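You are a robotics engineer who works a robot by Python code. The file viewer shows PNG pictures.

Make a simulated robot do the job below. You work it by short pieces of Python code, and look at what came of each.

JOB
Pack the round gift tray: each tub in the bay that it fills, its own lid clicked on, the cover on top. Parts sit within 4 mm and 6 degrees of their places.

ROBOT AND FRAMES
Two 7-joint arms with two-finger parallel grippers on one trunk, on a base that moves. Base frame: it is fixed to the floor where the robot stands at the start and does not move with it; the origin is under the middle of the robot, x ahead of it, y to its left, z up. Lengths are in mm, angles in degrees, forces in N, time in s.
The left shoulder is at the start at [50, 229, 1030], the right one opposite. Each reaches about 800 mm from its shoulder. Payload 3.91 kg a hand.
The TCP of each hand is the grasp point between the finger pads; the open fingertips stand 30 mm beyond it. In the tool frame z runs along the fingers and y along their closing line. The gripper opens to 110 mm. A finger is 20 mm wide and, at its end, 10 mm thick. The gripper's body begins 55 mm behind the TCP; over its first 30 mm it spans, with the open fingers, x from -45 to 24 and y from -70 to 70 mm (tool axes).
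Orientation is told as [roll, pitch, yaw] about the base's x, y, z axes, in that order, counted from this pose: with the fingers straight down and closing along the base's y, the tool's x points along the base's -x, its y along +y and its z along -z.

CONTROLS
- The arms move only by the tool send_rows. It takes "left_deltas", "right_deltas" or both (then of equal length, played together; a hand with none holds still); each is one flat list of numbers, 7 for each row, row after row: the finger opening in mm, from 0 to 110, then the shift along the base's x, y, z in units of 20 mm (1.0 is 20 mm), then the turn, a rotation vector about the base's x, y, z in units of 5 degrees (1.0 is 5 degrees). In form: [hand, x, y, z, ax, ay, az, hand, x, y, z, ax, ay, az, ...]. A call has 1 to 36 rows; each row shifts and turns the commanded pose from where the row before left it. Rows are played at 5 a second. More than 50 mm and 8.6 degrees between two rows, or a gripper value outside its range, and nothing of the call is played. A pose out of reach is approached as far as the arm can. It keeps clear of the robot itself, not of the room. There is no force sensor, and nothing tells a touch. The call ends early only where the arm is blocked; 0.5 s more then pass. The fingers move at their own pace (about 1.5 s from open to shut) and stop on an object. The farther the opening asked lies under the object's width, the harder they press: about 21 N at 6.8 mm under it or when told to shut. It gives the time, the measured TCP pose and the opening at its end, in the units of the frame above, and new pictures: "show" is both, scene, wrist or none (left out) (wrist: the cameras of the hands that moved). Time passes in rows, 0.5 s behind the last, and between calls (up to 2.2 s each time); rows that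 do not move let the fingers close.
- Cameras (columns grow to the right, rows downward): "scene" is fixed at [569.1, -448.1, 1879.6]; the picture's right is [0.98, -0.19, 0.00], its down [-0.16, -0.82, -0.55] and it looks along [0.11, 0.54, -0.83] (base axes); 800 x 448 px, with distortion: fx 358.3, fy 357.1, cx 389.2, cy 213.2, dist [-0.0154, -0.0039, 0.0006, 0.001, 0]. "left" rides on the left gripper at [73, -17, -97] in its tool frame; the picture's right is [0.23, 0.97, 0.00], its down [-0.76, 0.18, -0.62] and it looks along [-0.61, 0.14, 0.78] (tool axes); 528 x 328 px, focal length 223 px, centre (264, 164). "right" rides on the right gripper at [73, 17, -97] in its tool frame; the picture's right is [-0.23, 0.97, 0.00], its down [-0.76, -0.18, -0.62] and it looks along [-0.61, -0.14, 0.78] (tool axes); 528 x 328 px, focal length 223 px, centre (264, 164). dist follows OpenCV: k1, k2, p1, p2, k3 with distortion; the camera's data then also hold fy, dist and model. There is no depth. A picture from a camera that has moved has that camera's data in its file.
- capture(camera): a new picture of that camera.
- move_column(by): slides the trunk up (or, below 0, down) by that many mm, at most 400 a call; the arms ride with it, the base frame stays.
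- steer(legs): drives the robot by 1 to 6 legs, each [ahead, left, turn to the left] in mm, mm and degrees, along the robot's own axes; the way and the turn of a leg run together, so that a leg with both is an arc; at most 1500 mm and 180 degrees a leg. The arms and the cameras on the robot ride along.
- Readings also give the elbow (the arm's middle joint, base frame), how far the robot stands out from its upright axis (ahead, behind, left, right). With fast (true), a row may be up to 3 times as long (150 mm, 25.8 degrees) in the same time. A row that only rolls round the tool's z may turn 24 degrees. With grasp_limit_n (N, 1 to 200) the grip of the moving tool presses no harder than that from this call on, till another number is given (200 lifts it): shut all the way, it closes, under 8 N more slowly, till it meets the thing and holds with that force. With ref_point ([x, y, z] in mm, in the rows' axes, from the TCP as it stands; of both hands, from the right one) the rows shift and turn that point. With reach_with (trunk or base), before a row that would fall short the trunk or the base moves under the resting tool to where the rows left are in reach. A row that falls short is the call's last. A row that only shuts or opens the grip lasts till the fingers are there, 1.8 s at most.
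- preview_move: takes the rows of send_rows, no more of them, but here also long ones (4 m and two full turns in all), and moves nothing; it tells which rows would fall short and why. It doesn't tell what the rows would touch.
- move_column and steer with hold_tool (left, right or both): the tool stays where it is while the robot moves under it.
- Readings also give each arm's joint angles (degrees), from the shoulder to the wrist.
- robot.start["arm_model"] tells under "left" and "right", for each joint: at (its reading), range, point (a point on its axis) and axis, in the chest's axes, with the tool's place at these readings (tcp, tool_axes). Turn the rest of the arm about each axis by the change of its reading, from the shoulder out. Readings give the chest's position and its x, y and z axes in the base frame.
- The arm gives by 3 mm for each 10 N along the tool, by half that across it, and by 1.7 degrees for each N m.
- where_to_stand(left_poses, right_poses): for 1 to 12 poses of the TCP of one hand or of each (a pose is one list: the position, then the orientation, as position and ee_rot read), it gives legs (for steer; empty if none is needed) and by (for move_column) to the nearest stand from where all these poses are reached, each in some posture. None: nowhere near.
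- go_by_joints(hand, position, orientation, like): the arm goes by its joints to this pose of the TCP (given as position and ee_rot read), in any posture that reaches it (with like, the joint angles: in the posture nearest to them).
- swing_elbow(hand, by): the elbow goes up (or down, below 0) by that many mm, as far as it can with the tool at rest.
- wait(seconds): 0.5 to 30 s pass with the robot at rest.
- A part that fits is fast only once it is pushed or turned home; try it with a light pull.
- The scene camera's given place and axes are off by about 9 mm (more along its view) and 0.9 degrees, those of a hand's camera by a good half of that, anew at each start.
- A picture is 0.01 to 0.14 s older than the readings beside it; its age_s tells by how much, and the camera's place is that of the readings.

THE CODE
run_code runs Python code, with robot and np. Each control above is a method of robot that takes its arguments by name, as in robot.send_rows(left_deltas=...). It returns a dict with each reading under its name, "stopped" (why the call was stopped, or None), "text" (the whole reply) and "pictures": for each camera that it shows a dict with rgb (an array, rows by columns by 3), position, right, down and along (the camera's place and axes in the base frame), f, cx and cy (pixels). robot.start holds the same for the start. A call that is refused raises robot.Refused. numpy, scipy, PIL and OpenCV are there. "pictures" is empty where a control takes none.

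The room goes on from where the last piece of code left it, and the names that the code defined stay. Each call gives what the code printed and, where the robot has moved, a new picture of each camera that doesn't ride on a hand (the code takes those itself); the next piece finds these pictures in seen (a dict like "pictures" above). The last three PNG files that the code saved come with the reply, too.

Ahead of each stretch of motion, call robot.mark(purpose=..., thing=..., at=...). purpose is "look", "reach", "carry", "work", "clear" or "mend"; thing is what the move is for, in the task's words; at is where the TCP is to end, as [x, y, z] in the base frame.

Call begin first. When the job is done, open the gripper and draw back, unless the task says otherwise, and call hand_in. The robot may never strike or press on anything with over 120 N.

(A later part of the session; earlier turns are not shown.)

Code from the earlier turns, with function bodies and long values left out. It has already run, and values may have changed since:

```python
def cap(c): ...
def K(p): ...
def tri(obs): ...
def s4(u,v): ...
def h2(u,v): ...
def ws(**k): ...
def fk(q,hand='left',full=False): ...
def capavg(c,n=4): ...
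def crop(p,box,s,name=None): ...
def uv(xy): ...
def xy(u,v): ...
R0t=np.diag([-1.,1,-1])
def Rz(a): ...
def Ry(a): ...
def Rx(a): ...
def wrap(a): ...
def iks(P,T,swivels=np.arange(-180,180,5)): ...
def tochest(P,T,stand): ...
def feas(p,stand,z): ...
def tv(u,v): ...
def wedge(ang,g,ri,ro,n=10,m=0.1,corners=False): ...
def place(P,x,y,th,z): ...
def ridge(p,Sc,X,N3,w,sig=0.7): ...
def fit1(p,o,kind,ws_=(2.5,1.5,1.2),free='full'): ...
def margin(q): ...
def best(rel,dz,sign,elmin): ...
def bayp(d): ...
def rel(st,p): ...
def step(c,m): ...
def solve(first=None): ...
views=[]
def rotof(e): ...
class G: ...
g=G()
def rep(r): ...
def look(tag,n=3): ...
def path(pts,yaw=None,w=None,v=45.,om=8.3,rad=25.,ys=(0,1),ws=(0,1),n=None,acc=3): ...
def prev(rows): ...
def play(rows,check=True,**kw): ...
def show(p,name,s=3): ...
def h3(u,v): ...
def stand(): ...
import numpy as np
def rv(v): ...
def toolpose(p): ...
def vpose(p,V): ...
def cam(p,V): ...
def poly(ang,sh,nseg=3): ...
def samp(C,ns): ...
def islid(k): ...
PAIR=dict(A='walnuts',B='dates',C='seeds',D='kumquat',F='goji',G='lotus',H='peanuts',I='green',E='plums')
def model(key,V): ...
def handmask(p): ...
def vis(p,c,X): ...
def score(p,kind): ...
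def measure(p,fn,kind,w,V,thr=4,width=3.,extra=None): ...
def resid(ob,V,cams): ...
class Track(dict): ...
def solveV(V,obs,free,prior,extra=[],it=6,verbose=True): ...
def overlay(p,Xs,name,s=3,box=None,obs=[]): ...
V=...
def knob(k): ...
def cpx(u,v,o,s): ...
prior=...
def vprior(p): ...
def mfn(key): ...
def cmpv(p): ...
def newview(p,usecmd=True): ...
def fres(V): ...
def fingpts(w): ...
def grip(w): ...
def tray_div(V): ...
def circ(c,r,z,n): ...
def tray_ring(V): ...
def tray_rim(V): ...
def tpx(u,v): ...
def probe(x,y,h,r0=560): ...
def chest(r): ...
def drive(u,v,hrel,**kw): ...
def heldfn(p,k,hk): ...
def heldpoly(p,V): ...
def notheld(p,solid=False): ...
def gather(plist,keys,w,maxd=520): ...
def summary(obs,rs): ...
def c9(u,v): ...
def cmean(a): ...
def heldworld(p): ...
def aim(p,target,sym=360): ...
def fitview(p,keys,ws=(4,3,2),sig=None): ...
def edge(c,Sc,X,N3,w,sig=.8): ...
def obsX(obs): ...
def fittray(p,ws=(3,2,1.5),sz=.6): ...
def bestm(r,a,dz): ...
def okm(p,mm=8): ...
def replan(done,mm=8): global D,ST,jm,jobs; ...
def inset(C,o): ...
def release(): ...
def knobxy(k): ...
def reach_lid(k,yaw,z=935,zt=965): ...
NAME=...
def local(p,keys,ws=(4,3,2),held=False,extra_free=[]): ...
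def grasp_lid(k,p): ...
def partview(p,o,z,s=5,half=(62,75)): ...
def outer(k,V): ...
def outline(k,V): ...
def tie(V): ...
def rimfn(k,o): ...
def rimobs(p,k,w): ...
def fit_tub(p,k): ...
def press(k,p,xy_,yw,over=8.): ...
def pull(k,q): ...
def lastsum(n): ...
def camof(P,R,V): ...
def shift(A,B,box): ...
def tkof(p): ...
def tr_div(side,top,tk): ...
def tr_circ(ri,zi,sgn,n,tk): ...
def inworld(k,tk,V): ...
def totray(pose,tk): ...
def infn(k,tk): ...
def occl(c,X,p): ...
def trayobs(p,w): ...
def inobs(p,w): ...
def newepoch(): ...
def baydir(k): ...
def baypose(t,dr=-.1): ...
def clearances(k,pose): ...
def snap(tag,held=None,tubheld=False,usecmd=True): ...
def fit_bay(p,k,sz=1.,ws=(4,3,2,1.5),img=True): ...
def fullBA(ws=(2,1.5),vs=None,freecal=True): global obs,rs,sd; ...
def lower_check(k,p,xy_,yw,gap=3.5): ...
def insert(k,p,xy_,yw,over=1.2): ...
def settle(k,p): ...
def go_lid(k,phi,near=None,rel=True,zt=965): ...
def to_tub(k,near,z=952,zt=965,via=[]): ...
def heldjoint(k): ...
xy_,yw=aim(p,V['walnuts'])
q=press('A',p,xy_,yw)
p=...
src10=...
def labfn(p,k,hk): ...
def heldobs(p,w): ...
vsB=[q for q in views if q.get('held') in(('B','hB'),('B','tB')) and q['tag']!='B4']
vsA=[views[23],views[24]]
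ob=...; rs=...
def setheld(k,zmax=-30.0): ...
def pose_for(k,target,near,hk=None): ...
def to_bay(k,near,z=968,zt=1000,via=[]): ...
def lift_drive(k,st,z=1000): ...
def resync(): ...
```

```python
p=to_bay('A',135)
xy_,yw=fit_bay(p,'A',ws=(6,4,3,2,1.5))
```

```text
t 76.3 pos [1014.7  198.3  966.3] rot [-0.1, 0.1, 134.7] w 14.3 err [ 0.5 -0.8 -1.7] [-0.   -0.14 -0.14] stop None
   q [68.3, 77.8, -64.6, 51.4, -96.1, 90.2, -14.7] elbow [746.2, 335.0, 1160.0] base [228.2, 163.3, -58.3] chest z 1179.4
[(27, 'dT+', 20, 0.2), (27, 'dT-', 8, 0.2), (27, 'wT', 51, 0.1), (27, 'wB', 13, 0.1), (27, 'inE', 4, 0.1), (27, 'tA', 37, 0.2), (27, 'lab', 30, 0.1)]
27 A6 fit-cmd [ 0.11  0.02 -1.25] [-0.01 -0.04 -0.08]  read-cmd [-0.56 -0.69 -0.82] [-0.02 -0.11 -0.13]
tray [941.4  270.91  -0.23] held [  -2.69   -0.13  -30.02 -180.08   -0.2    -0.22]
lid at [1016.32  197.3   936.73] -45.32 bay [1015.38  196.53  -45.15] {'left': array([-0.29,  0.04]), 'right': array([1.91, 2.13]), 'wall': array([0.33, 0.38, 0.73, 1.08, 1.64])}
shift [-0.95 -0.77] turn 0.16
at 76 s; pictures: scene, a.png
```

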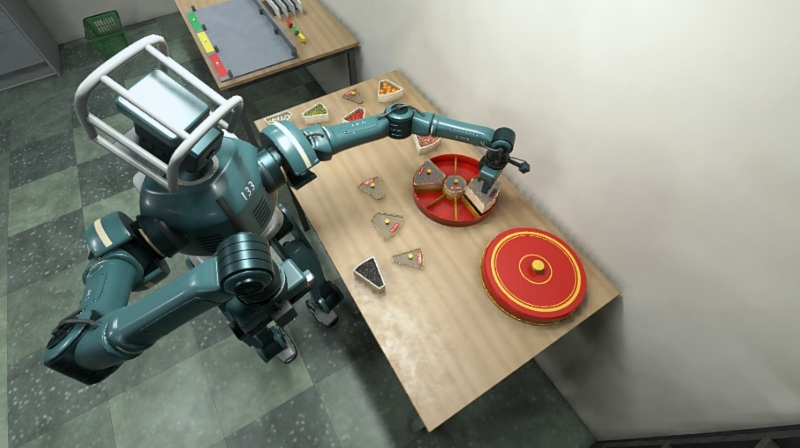

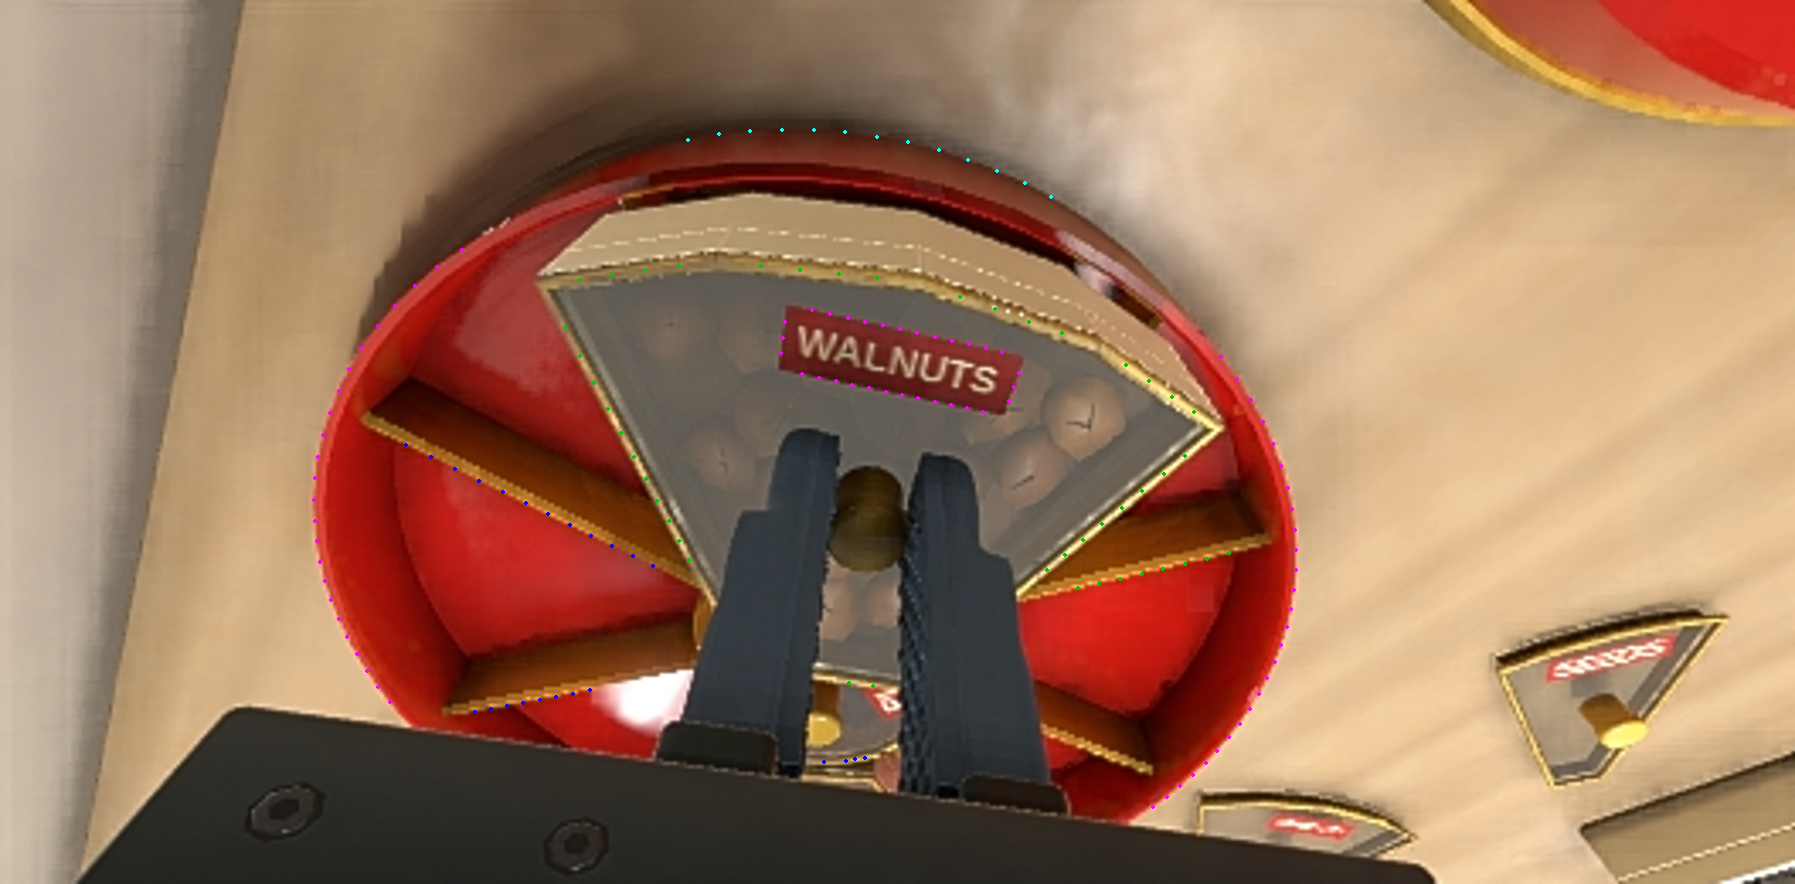

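```python
def finish(k,p,xy_,yw):
    p,xy_,yw=lower_check(k,p,xy_,yw)
    if np.linalg.norm(xy_-g.P[:2])<1.3 and abs(yw-g.yaw)<.7: return insert(k,p,xy_,yw),None,None
    print('NOT INSERTED'); return p,xy_,yw
p,xy_,yw=finish('A',p,xy_,yw)
```

```text
t 77.4 pos [1013.4  199.   956.7] rot [-0.1, 0.1, 134.7] w 14.3 err [ 0.1  0.7 -1.4] [-0.   -0.14 -0.3 ] stop None
   q [66.8, 77.8, -64.9, 51.4, -95.2, 88.7, -14.5] elbow [746.0, 335.9, 1154.3] base [228.2, 163.3, -58.3] chest z 1179.4
[(28, 'dT+', 19, 0.18), (28, 'dT-', 9, 0.2), (28, 'wT', 47, 0.11), (28, 'wB', 13, 0.11), (28, 'tA', 37, 0.19), (28, 'lab', 30, 0.1)]
28 A7 fit-cmd [-0.13  0.6  -1.56] [ 0.01 -0.04 -0.14]  read-cmd [-1.08  0.82 -1.26] [-0.04 -0.09 -0.29]
tray [941.5  270.97  -0.16] held [  -2.69   -0.14  -30.03 -180.1    -0.17   -0.22]
lid at [1015.14  197.12  926.56] -45.24 bay [1015.57  196.68  -45.08] {'left': array([0.46, 0.77]), 'right': array([0.52, 0.72]), 'wall': array([1.53, 1.38, 1.47, 1.52, 1.78])}
shift [ 0.42 -0.44] turn 0.15
t 79.1 pos [1014.   197.8  931.2] rot [0.0, 0.1, 135.1] w 14.3 err [ 0.3 -0.1  1.2] [-0.07 -0.07 -0.05] stop None
   q [63.4, 76.7, -65.7, 50.0, -93.5, 84.9, -14.5] elbow [745.2, 331.2, 1145.4] base [228.2, 163.3, -58.3] chest z 1179.4
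[(29, 'dT+', 13, 0.2), (29, 'dT-', 9, 0.2), (29, 'wT', 38, 0.2), (29, 'wB', 15, 0.1), (29, 'tA', 37, 0.2), (29, 'lab', 30, 0.1)]
29 A8 fit-cmd [-0.32 -0.   -0.31] [ 0.04 -0.01  0.03]  read-cmd [-0.77 -0.34  0.88] [-0.08 -0.02  0.04]
tray [941.54 270.59  -0.34] held [  -2.72   -0.17  -30.02 -180.14   -0.14   -0.19]
lid at [1015.41  196.09  899.7 ] -44.96 bay [1015.37  196.07  -45.27] {'left': array([1.07, 0.61]), 'right': array([1.24, 0.67]), 'wall': array([1.32, 0.97, 0.85, 0.73, 0.87])}
shift [-0.03 -0.01] turn -0.31
at 79 s; pictures: scene, a.png
```

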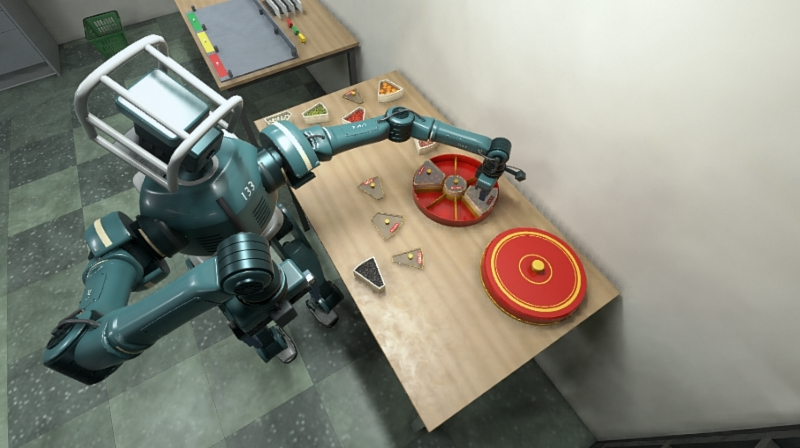

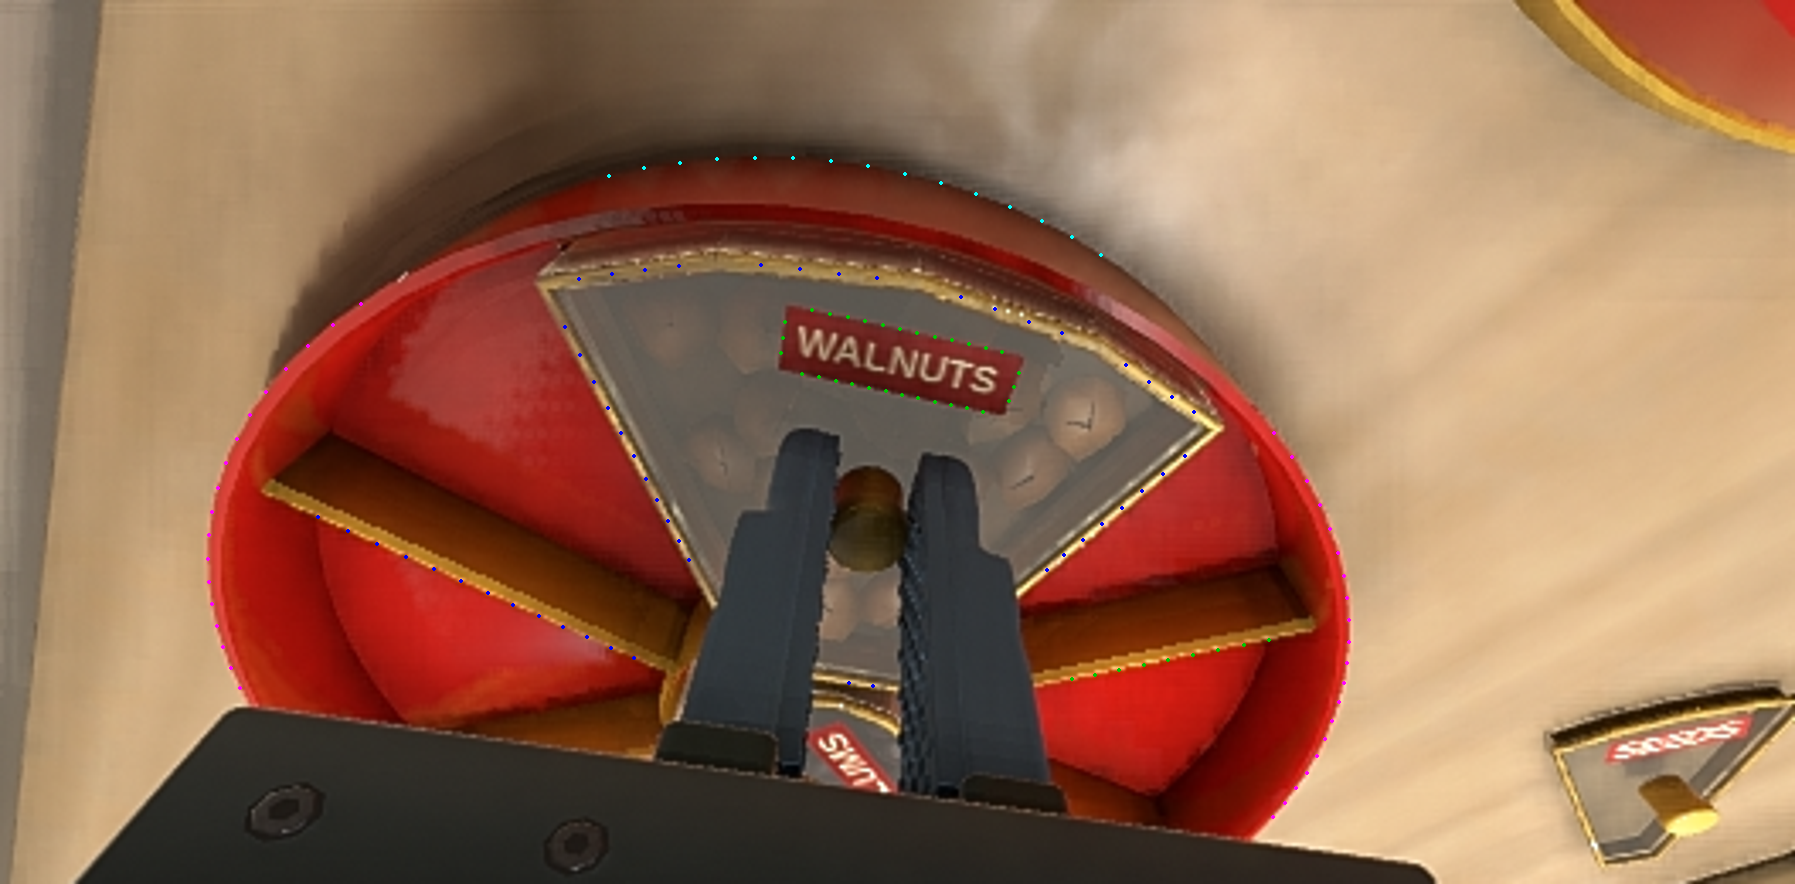

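```python
settle('A',p)
p=go_lid('C',12,near=0)
if p is not None:
    q,ob=grasp_lid('C',p); overlay(q,obsX(ob),'b.png',5,(130,0,400,230))
```

```text
t 79.9 pos [1014.2  197.5  931.2] rot [0.0, 0.1, 135.1] w 32.5 err [ 0.5 -0.4  1.2] [-0.07 -0.07 -0.05] stop None
   q [63.4, 76.7, -65.6, 49.9, -93.5, 84.9, -14.5] elbow [745.2, 331.2, 1145.4] base [228.2, 163.3, -58.3] chest z 1179.4
t 84.2 pos [727.3  38.8 932.1] rot [0.5, 0.0, 1.7] w 32.5 err [ 0.  -0.  -2.9] [ 0.5   0.02 -0.58] stop None
   q [61.4, 77.6, -69.4, 117.2, -98.6, 86.5, -81.4] elbow [741.2, 335.7, 1144.9] base [228.2, 163.3, -58.3] chest z 1181.8
[(30, 'C', 35, 0.1), (30, 'D', 51, 0.1)]
30 C1 fit-cmd [ 0.9  -0.15 -1.03] [ 0.17  0.   -0.3 ]  read-cmd [ 0.64  0.21 -2.54] [ 0.51  0.05 -0.54]
C [730.62  38.13  -9.87]
shift [-1.07  0.04]
t 86.1 pos [726.   39.4 890.5] rot [0.3, 0.2, 2.0] w 14.5 err [-0.2  0.5  0.5] [ 0.29  0.21 -0.28] stop None
   q [56.6, 76.1, -72.1, 115.1, -103.1, 80.5, -81.1] elbow [743.8, 335.2, 1135.0] base [228.2, 163.3, -58.3] chest z 1181.8
[(31, 'D', 36, 0.05), (31, 'hC', 29, 0.19)]
31 C2 fit-cmd [ 1.19 -0.24  0.16] [ 0.13  0.03 -0.18]  read-cmd [ 0.39  0.31 -0.01] [ 0.41  0.13 -0.26]
hC [  2.97  -0.39 -30.51 -11.79  -0.08  -0.06]
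at 86 s; pictures: scene, a.png, b.png
```

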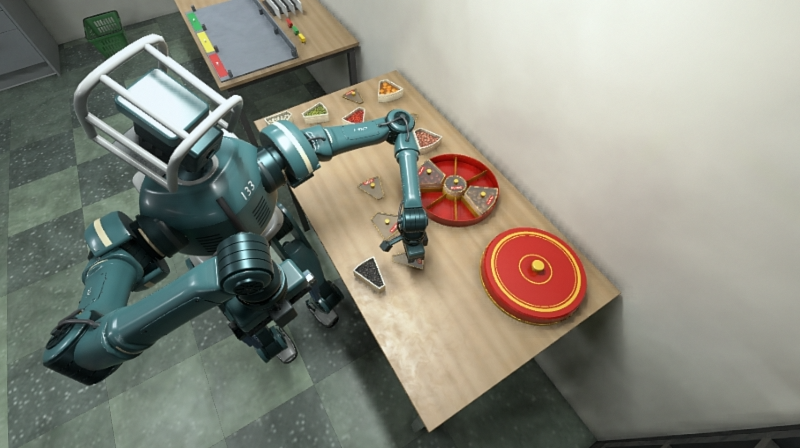

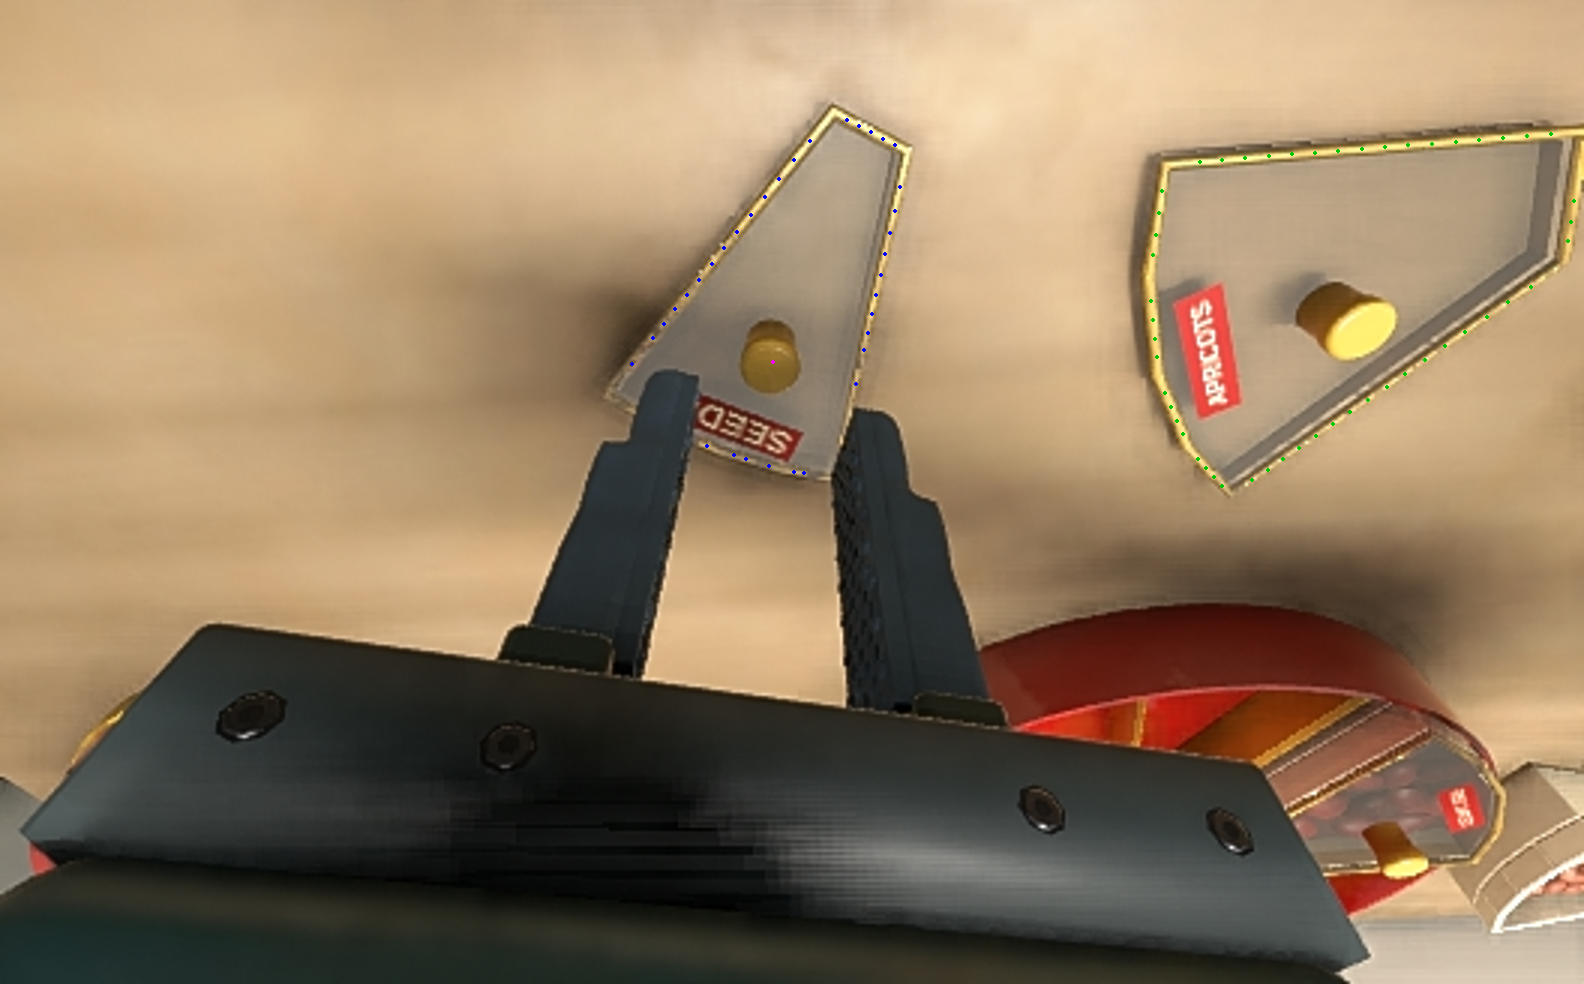

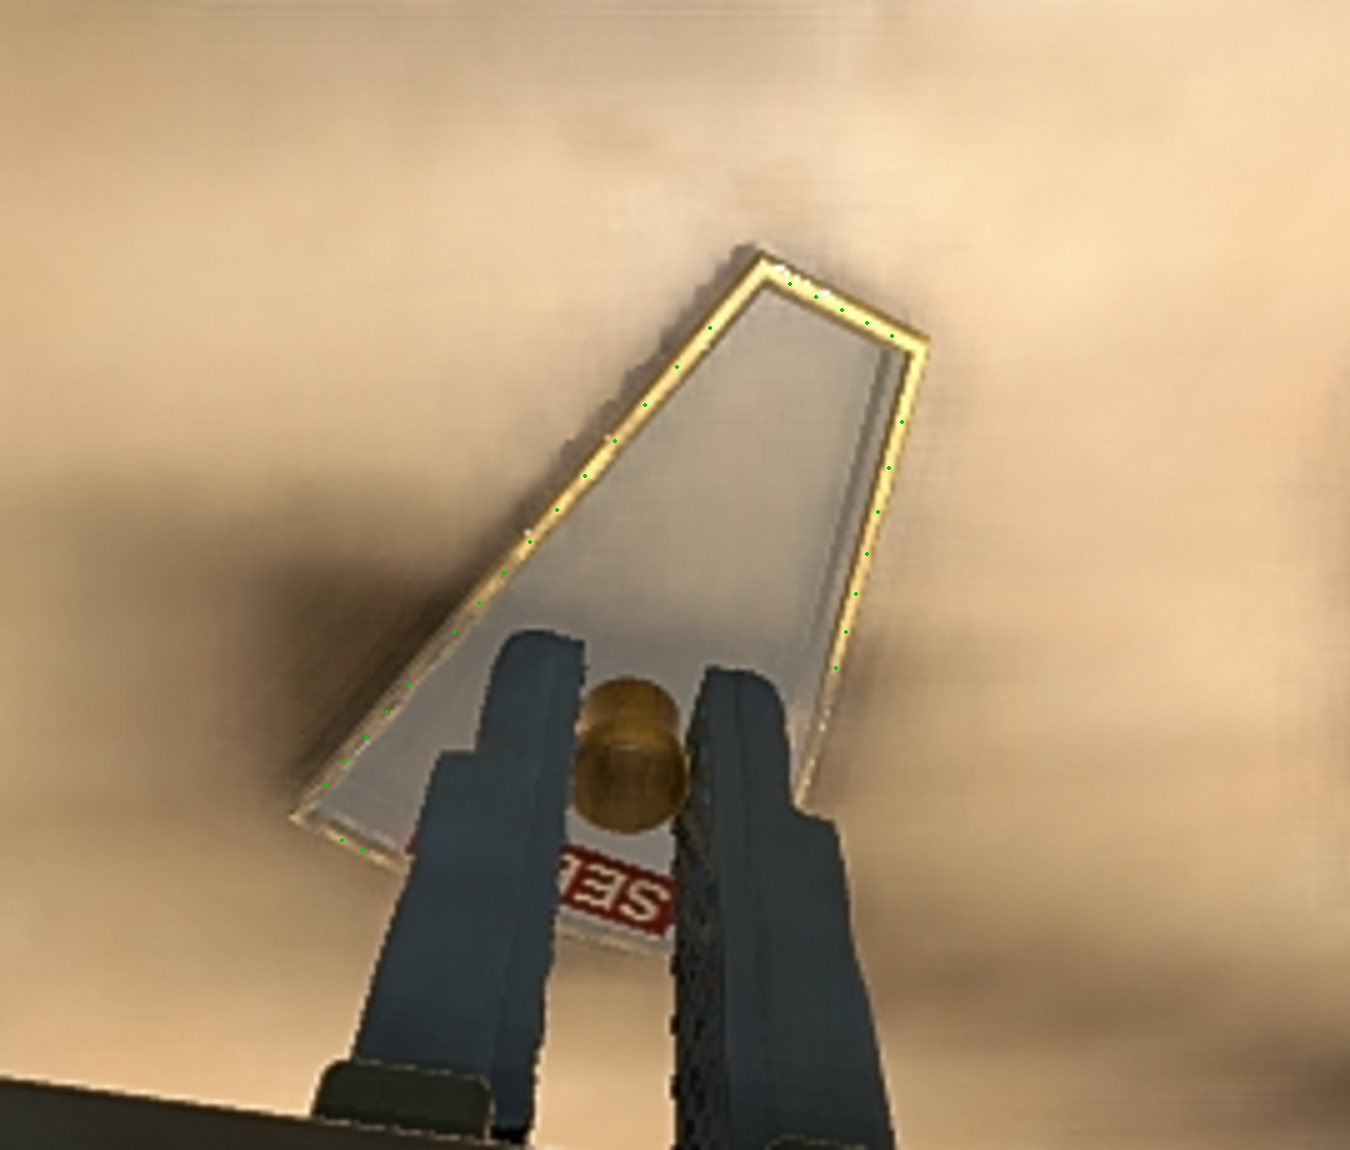

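```python
p,xy_,yw=to_tub('C',128,zt=960)
heldjoint('C'); xy_,yw=aim(p,V['seeds'])
```

```text
t 90.3 pos [597.1  -2.  950.6] rot [0.2, 0.1, 128.3] w 14.5 err [-0.2  0.4 -1.4] [-0.2   0.1   0.08] stop None
   q [63.7, 61.3, -69.7, 130.7, -101.3, 95.4, 72.9] elbow [751.9, 255.0, 1116.3] base [228.2, 163.3, -58.3] chest z 1181.6
[(32, 'D', 47, 0.09), (32, 'seeds', 30, 0.1), (32, 'hC', 35, 0.22)]
32 C3 fit-cmd [-0.67  0.64 -0.71] [-0.1   0.05  0.09]  read-cmd [-1.27  0.43 -1.18] [-0.19  0.19 -0.01]
seeds [595.26   0.43 116.13]
[(32, 'D', 47, 0.1), (32, 'seeds', 30, 0.12), (32, 'hC', 34, 0.21), (32, 'seedsout', 34, 0.42), (32, 'seedsin', 24, 0.21)]
32 C3 fit-cmd [-0.72  0.7  -0.67] [-0.11  0.05  0.07]  read-cmd [-1.27  0.43 -1.18] [-0.19  0.19 -0.01]
[595.11   0.32 116.21] [0.38 0.42 0.19] [  2.64  -0.65 -29.97 -11.62   0.03  -0.03] [0.36 3.14]
shift [-0.33 -0.4 ] turn -0.46
[(31, 'hC', 30, 0.18), (32, 'hC', 33, 0.19)]
hC [  2.78  -0.56 -30.14 -11.75  -0.04  -0.07]
shift [-0.17 -0.44] turn -0.33
at 90 s; pictures: scene, a.png
```

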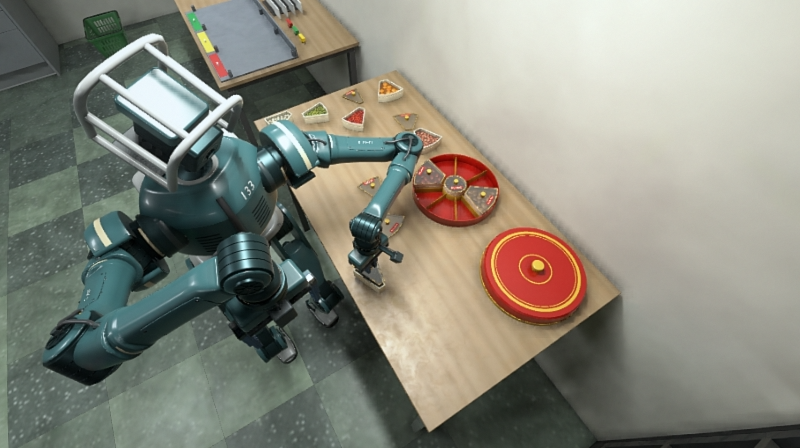

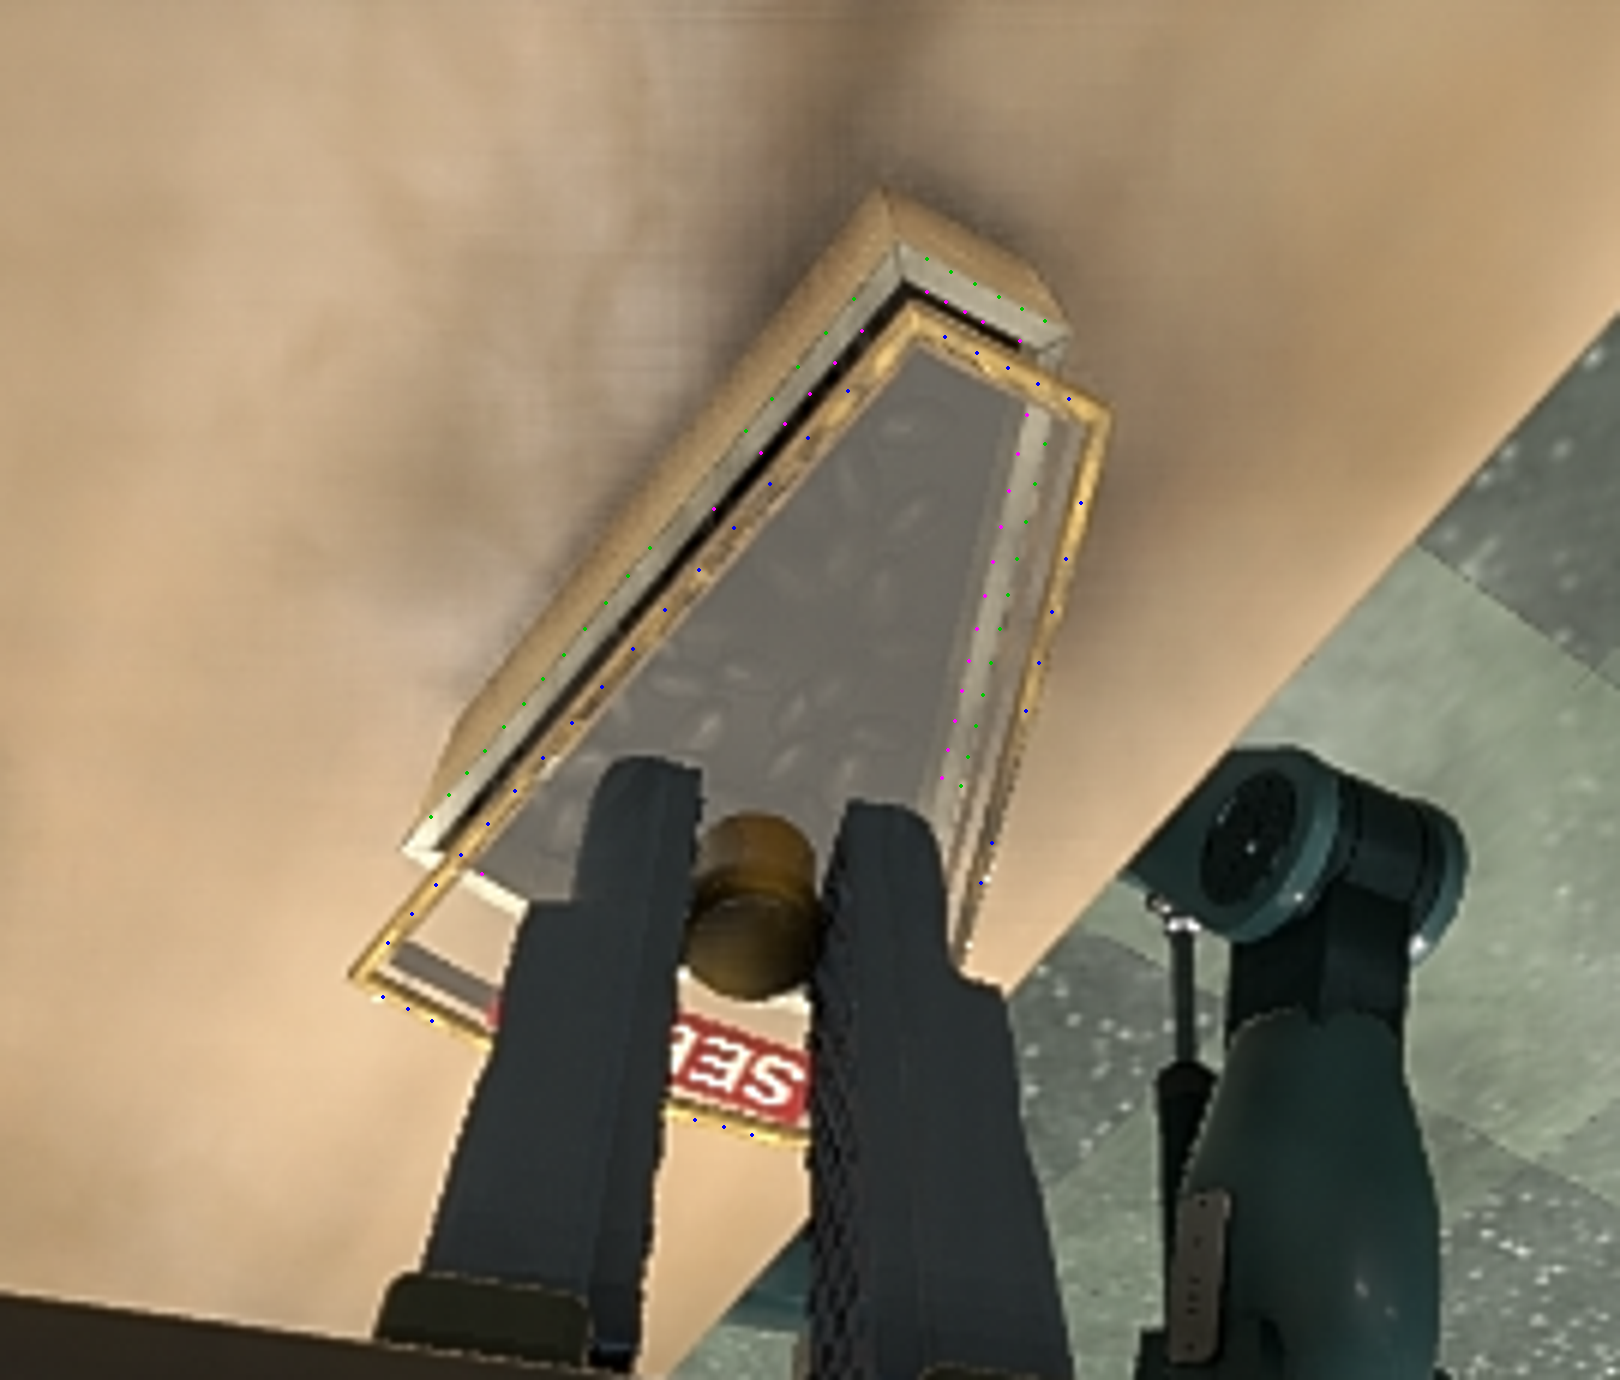

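```python
q=press('C',p,xy_,yw)
if abs(heldworld(q)[0][2]-895)<1.8: p=pull('C',q)
```

```text
t 92.1 pos [596.1  -2.6 925.6] rot [0.1, 0.4, 128.0] w 14.5 err [-1.   0.2  7.8] [-0.38 -0.17  0.1 ] stop None
   q [60.4, 61.0, -71.6, 129.5, -105.9, 92.5, 72.0] elbow [751.0, 256.2, 1107.8] base [228.2, 163.4, -58.3] chest z 1182.2
[(33, 'D', 31, 0.08), (33, 'F', 11, 0.11)]
33 C4 fit-cmd [-0.91 -0.15  8.03] [-0.38 -0.15  0.13]  read-cmd [-1.56  0.12  7.63] [-0.47 -0.13  0.13]
lid at [595.02  -0.67 895.68] 116.27 tub was [595.11   0.32 116.21]
t 93.5 pos [597.3  -2.8 954.1] rot [0.2, 0.1, 127.6] w 14.5 err [ 0.2  0.  -0.9] [-0.2  0.1 -0.3] stop None
   q [63.6, 61.1, -68.8, 130.8, -100.9, 96.1, 72.4] elbow [751.9, 252.8, 1114.2] base [228.2, 163.3, -58.3] chest z 1181.6
held now [  2.83  -0.44 -30.02 -11.71   0.04   0.  ] was [  2.78  -0.56 -30.14 -11.75  -0.04  -0.07]
at 94 s; pictures: scene, a.png
```

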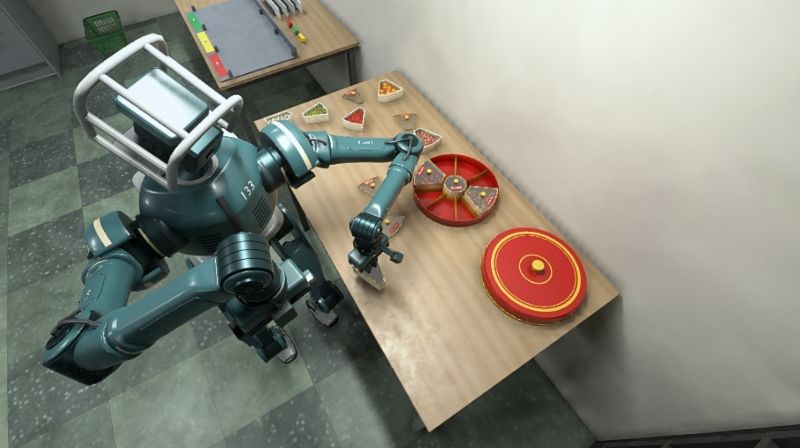

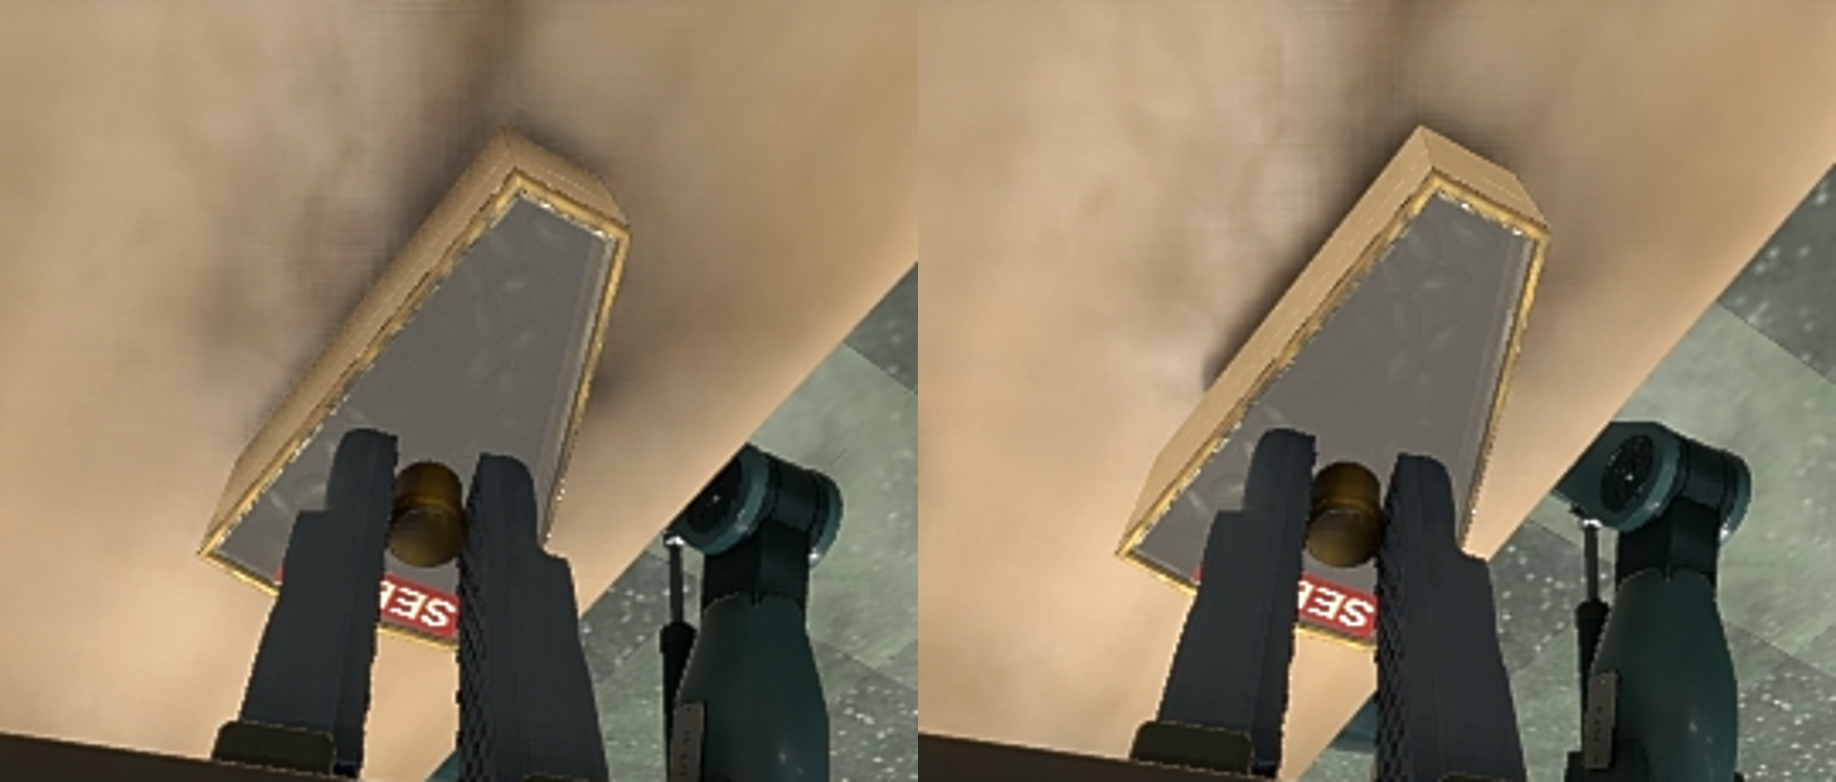

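```python
setheld('C')
p=to_bay('C',283)
if p is not None: xy_,yw=fit_bay(p,'C',ws=(5,4,3,2,1.5))
```

```text
tC [  2.82  -0.44 -30.   -11.71  -0.02  -0.06]
t 99.5 pos [942.6 168.5 966.5] rot [0.4, -0.1, -77.2] w 14.5 err [-1.5 -0.1 -1.5] [-0.01 -0.41 -0.42] stop None
   q [56.4, 87.0, -59.2, 77.9, -91.4, 86.7, 151.5] elbow [728.1, 378.6, 1171.1] base [228.2, 163.3, -58.3] chest z 1181.6
[(35, 'dT+', 11, 0.09), (35, 'roT', 3, 0.2), (35, 'wT', 24, 0.1), (35, 'inE', 14, 0.21), (35, 'inA', 35, 0.11), (35, 'tC', 36, 0.2)]
35 C6 fit-cmd [ 0.01 -0.53 -1.96] [ 0.   -0.2  -0.18]  read-cmd [-1.23 -0.92 -1.33] [ 0.02 -0.43 -0.39]
tray [940.14 271.05  -0.11] held [  2.56  -0.47 -29.98 -11.89  -0.01  -0.08]
lid at [944.33 165.44 936.06] -88.85 bay [943.33 166.2  -88.26] {'left': array([-0.45,  0.5 ]), 'right': array([1.46, 2.55]), 'wall': array([-0.3 , -0.21,  0.08,  0.38,  0.8 ])}
shift [-1.02  0.75] turn 0.59
at 100 s; pictures: scene, a.png
```

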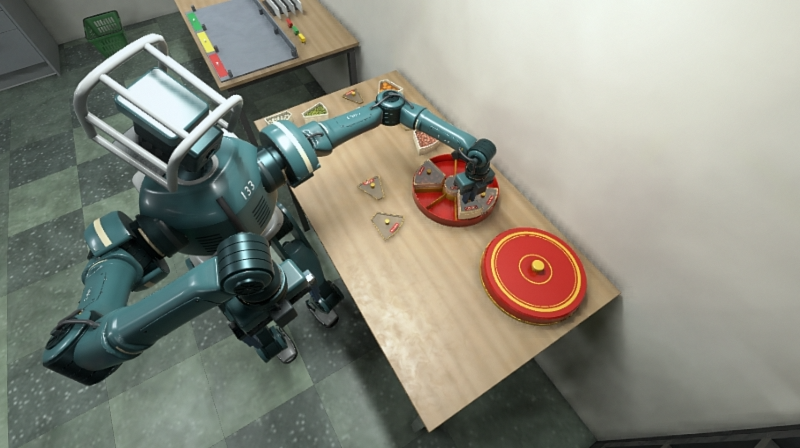

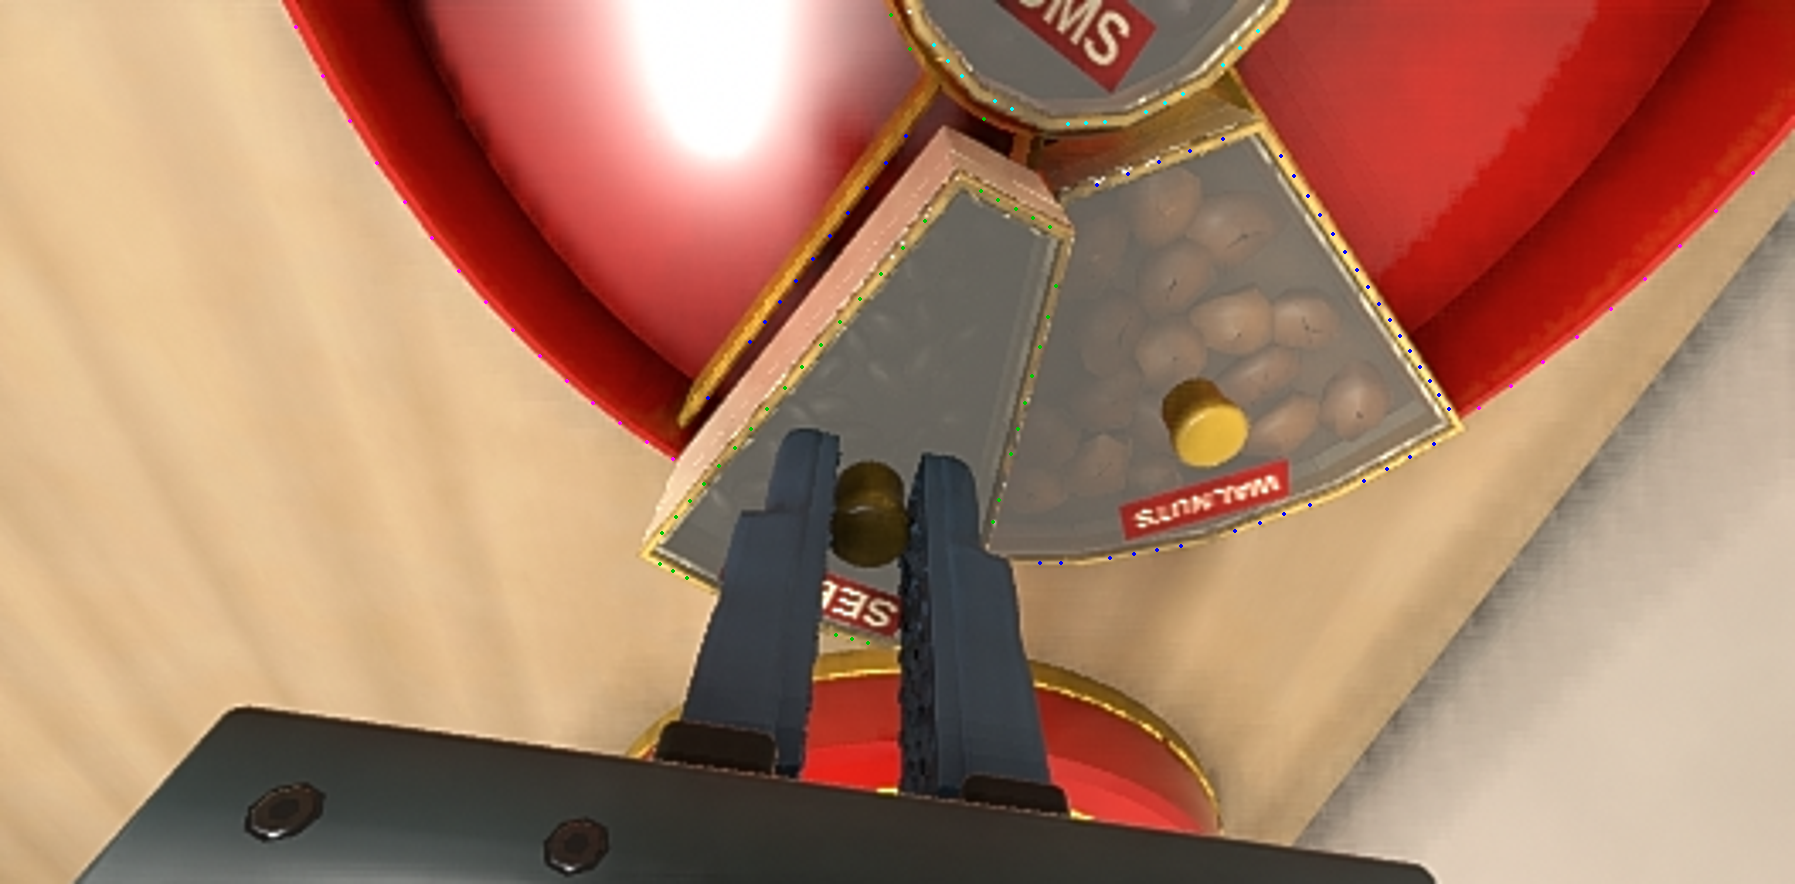

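```python
p,xy_,yw=finish('C',p,xy_,yw)
```

```text
t 100.3 pos [941.7 168.3 956.3] rot [0.3, 0.1, -76.3] w 14.5 err [-1.4 -1.  -2.5] [ 0.17 -0.27 -0.11] stop None
   q [55.4, 86.8, -59.8, 77.6, -91.1, 85.4, 152.2] elbow [729.6, 379.3, 1172.9] base [228.2, 163.3, -58.3] chest z 1181.6
[(36, 'roT', 3, 0.0), (36, 'wT', 22, 0.1), (36, 'inE', 16, 0.1), (36, 'inA', 35, 0.1), (36, 'tC', 35, 0.2)]
36 C7 fit-cmd [ 0.15 -0.83 -2.03] [ 0.03 -0.06 -0.08]  read-cmd [-0.28 -1.72 -2.02] [ 0.14 -0.23 -0.13]
tray [940.82 271.    -0.15] held [  2.55  -0.51 -29.95 -11.99  -0.01  -0.11]
lid at [943.36 165.92 926.84] -88.26 bay [943.93 166.15 -88.3 ] {'left': array([1.47, 1.34]), 'right': array([0.3, 0.3]), 'wall': array([0.98, 0.74, 0.65, 0.56, 0.63])}
shift [0.57 0.23] turn -0.04
t 102.0 pos [942.3 167.5 930. ] rot [0.2, 0.0, -76.3] w 14.5 err [-1.3 -2.1 -0.4] [ 0.05 -0.19 -0.08] stop None
   q [52.8, 85.9, -61.3, 76.6, -90.6, 81.2, 151.9] elbow [728.1, 376.1, 1166.5] base [228.2, 163.3, -58.3] chest z 1181.7
[(37, 'wT', 19, 0.09), (37, 'inE', 16, 0.1), (37, 'inA', 40, 0.1), (37, 'tC', 31, 0.1)]
37 C8 fit-cmd [-0.17 -1.1  -0.2 ] [ 0.02 -0.12 -0.02]  read-cmd [-0.35 -2.72  0.47] [ 0.04 -0.21 -0.06]
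tray [940.9  271.03  -0.11] held [  2.76  -0.62 -29.94 -12.06  -0.    -0.11]
lid at [943.58 165.64 900.28] -88.31 bay [944.09 166.18 -88.26] {'left': array([1.43, 1.45]), 'right': array([0.37, 0.52]), 'wall': array([0.62, 0.4 , 0.34, 0.28, 0.38])}
shift [0.5  0.54] turn 0.05
at 102 s; pictures: scene, a.png
```

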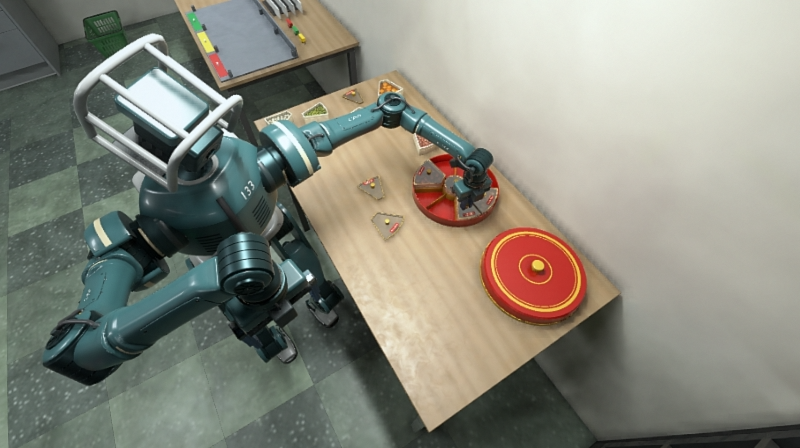

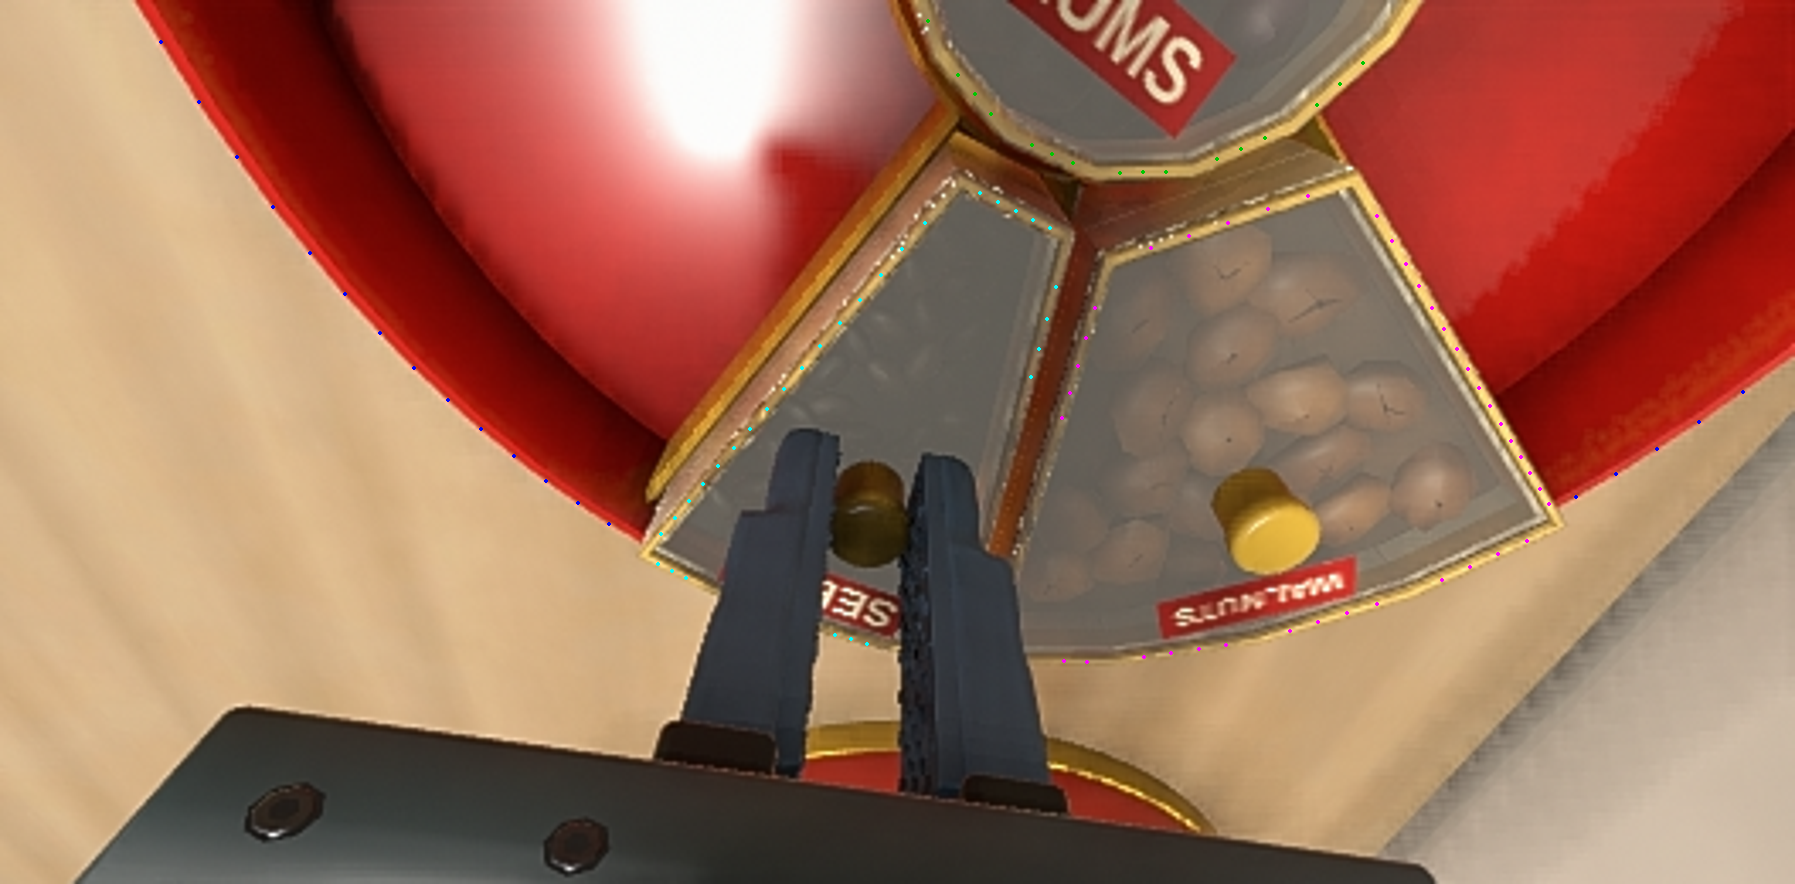

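```python
settle('C',p)
p=go_lid('H',195,near=284)
```

```text
t 102.5 pos [943.9 169.  930.2] rot [0.3, 0.0, -76.3] w 31.1 err [ 0.3 -0.6 -0.2] [ 0.07 -0.29 -0.08] stop None
   q [52.8, 85.9, -61.3, 76.5, -90.6, 81.1, 151.8] elbow [728.1, 376.1, 1166.5] base [228.3, 163.3, -58.3] chest z 1181.7
t 105.9 pos [854.7 664.1 932.1] rot [0.5, 0.1, -76.9] w 31.6 err [-0.3 -1.2 -2.9] [ 0.21 -0.46 -0.01] stop None
   q [77.9, 121.3, -115.3, 41.5, -58.0, 72.0, 74.9] elbow [604.6, 511.2, 1205.3] base [228.2, 163.3, -58.3] chest z 1181.3
[(38, 'H', 39, 0.1), (38, 'peanuts', 7, 0.18)]
38 H1 fit-cmd [-0.16 -2.55 -0.99] [-0.   -0.13 -0.04]  read-cmd [-0.25 -1.59 -2.05] [ 0.2  -0.41 -0.02]
H [855.01 669.96  88.58]
at 106 s; pictures: scene, a.png
```

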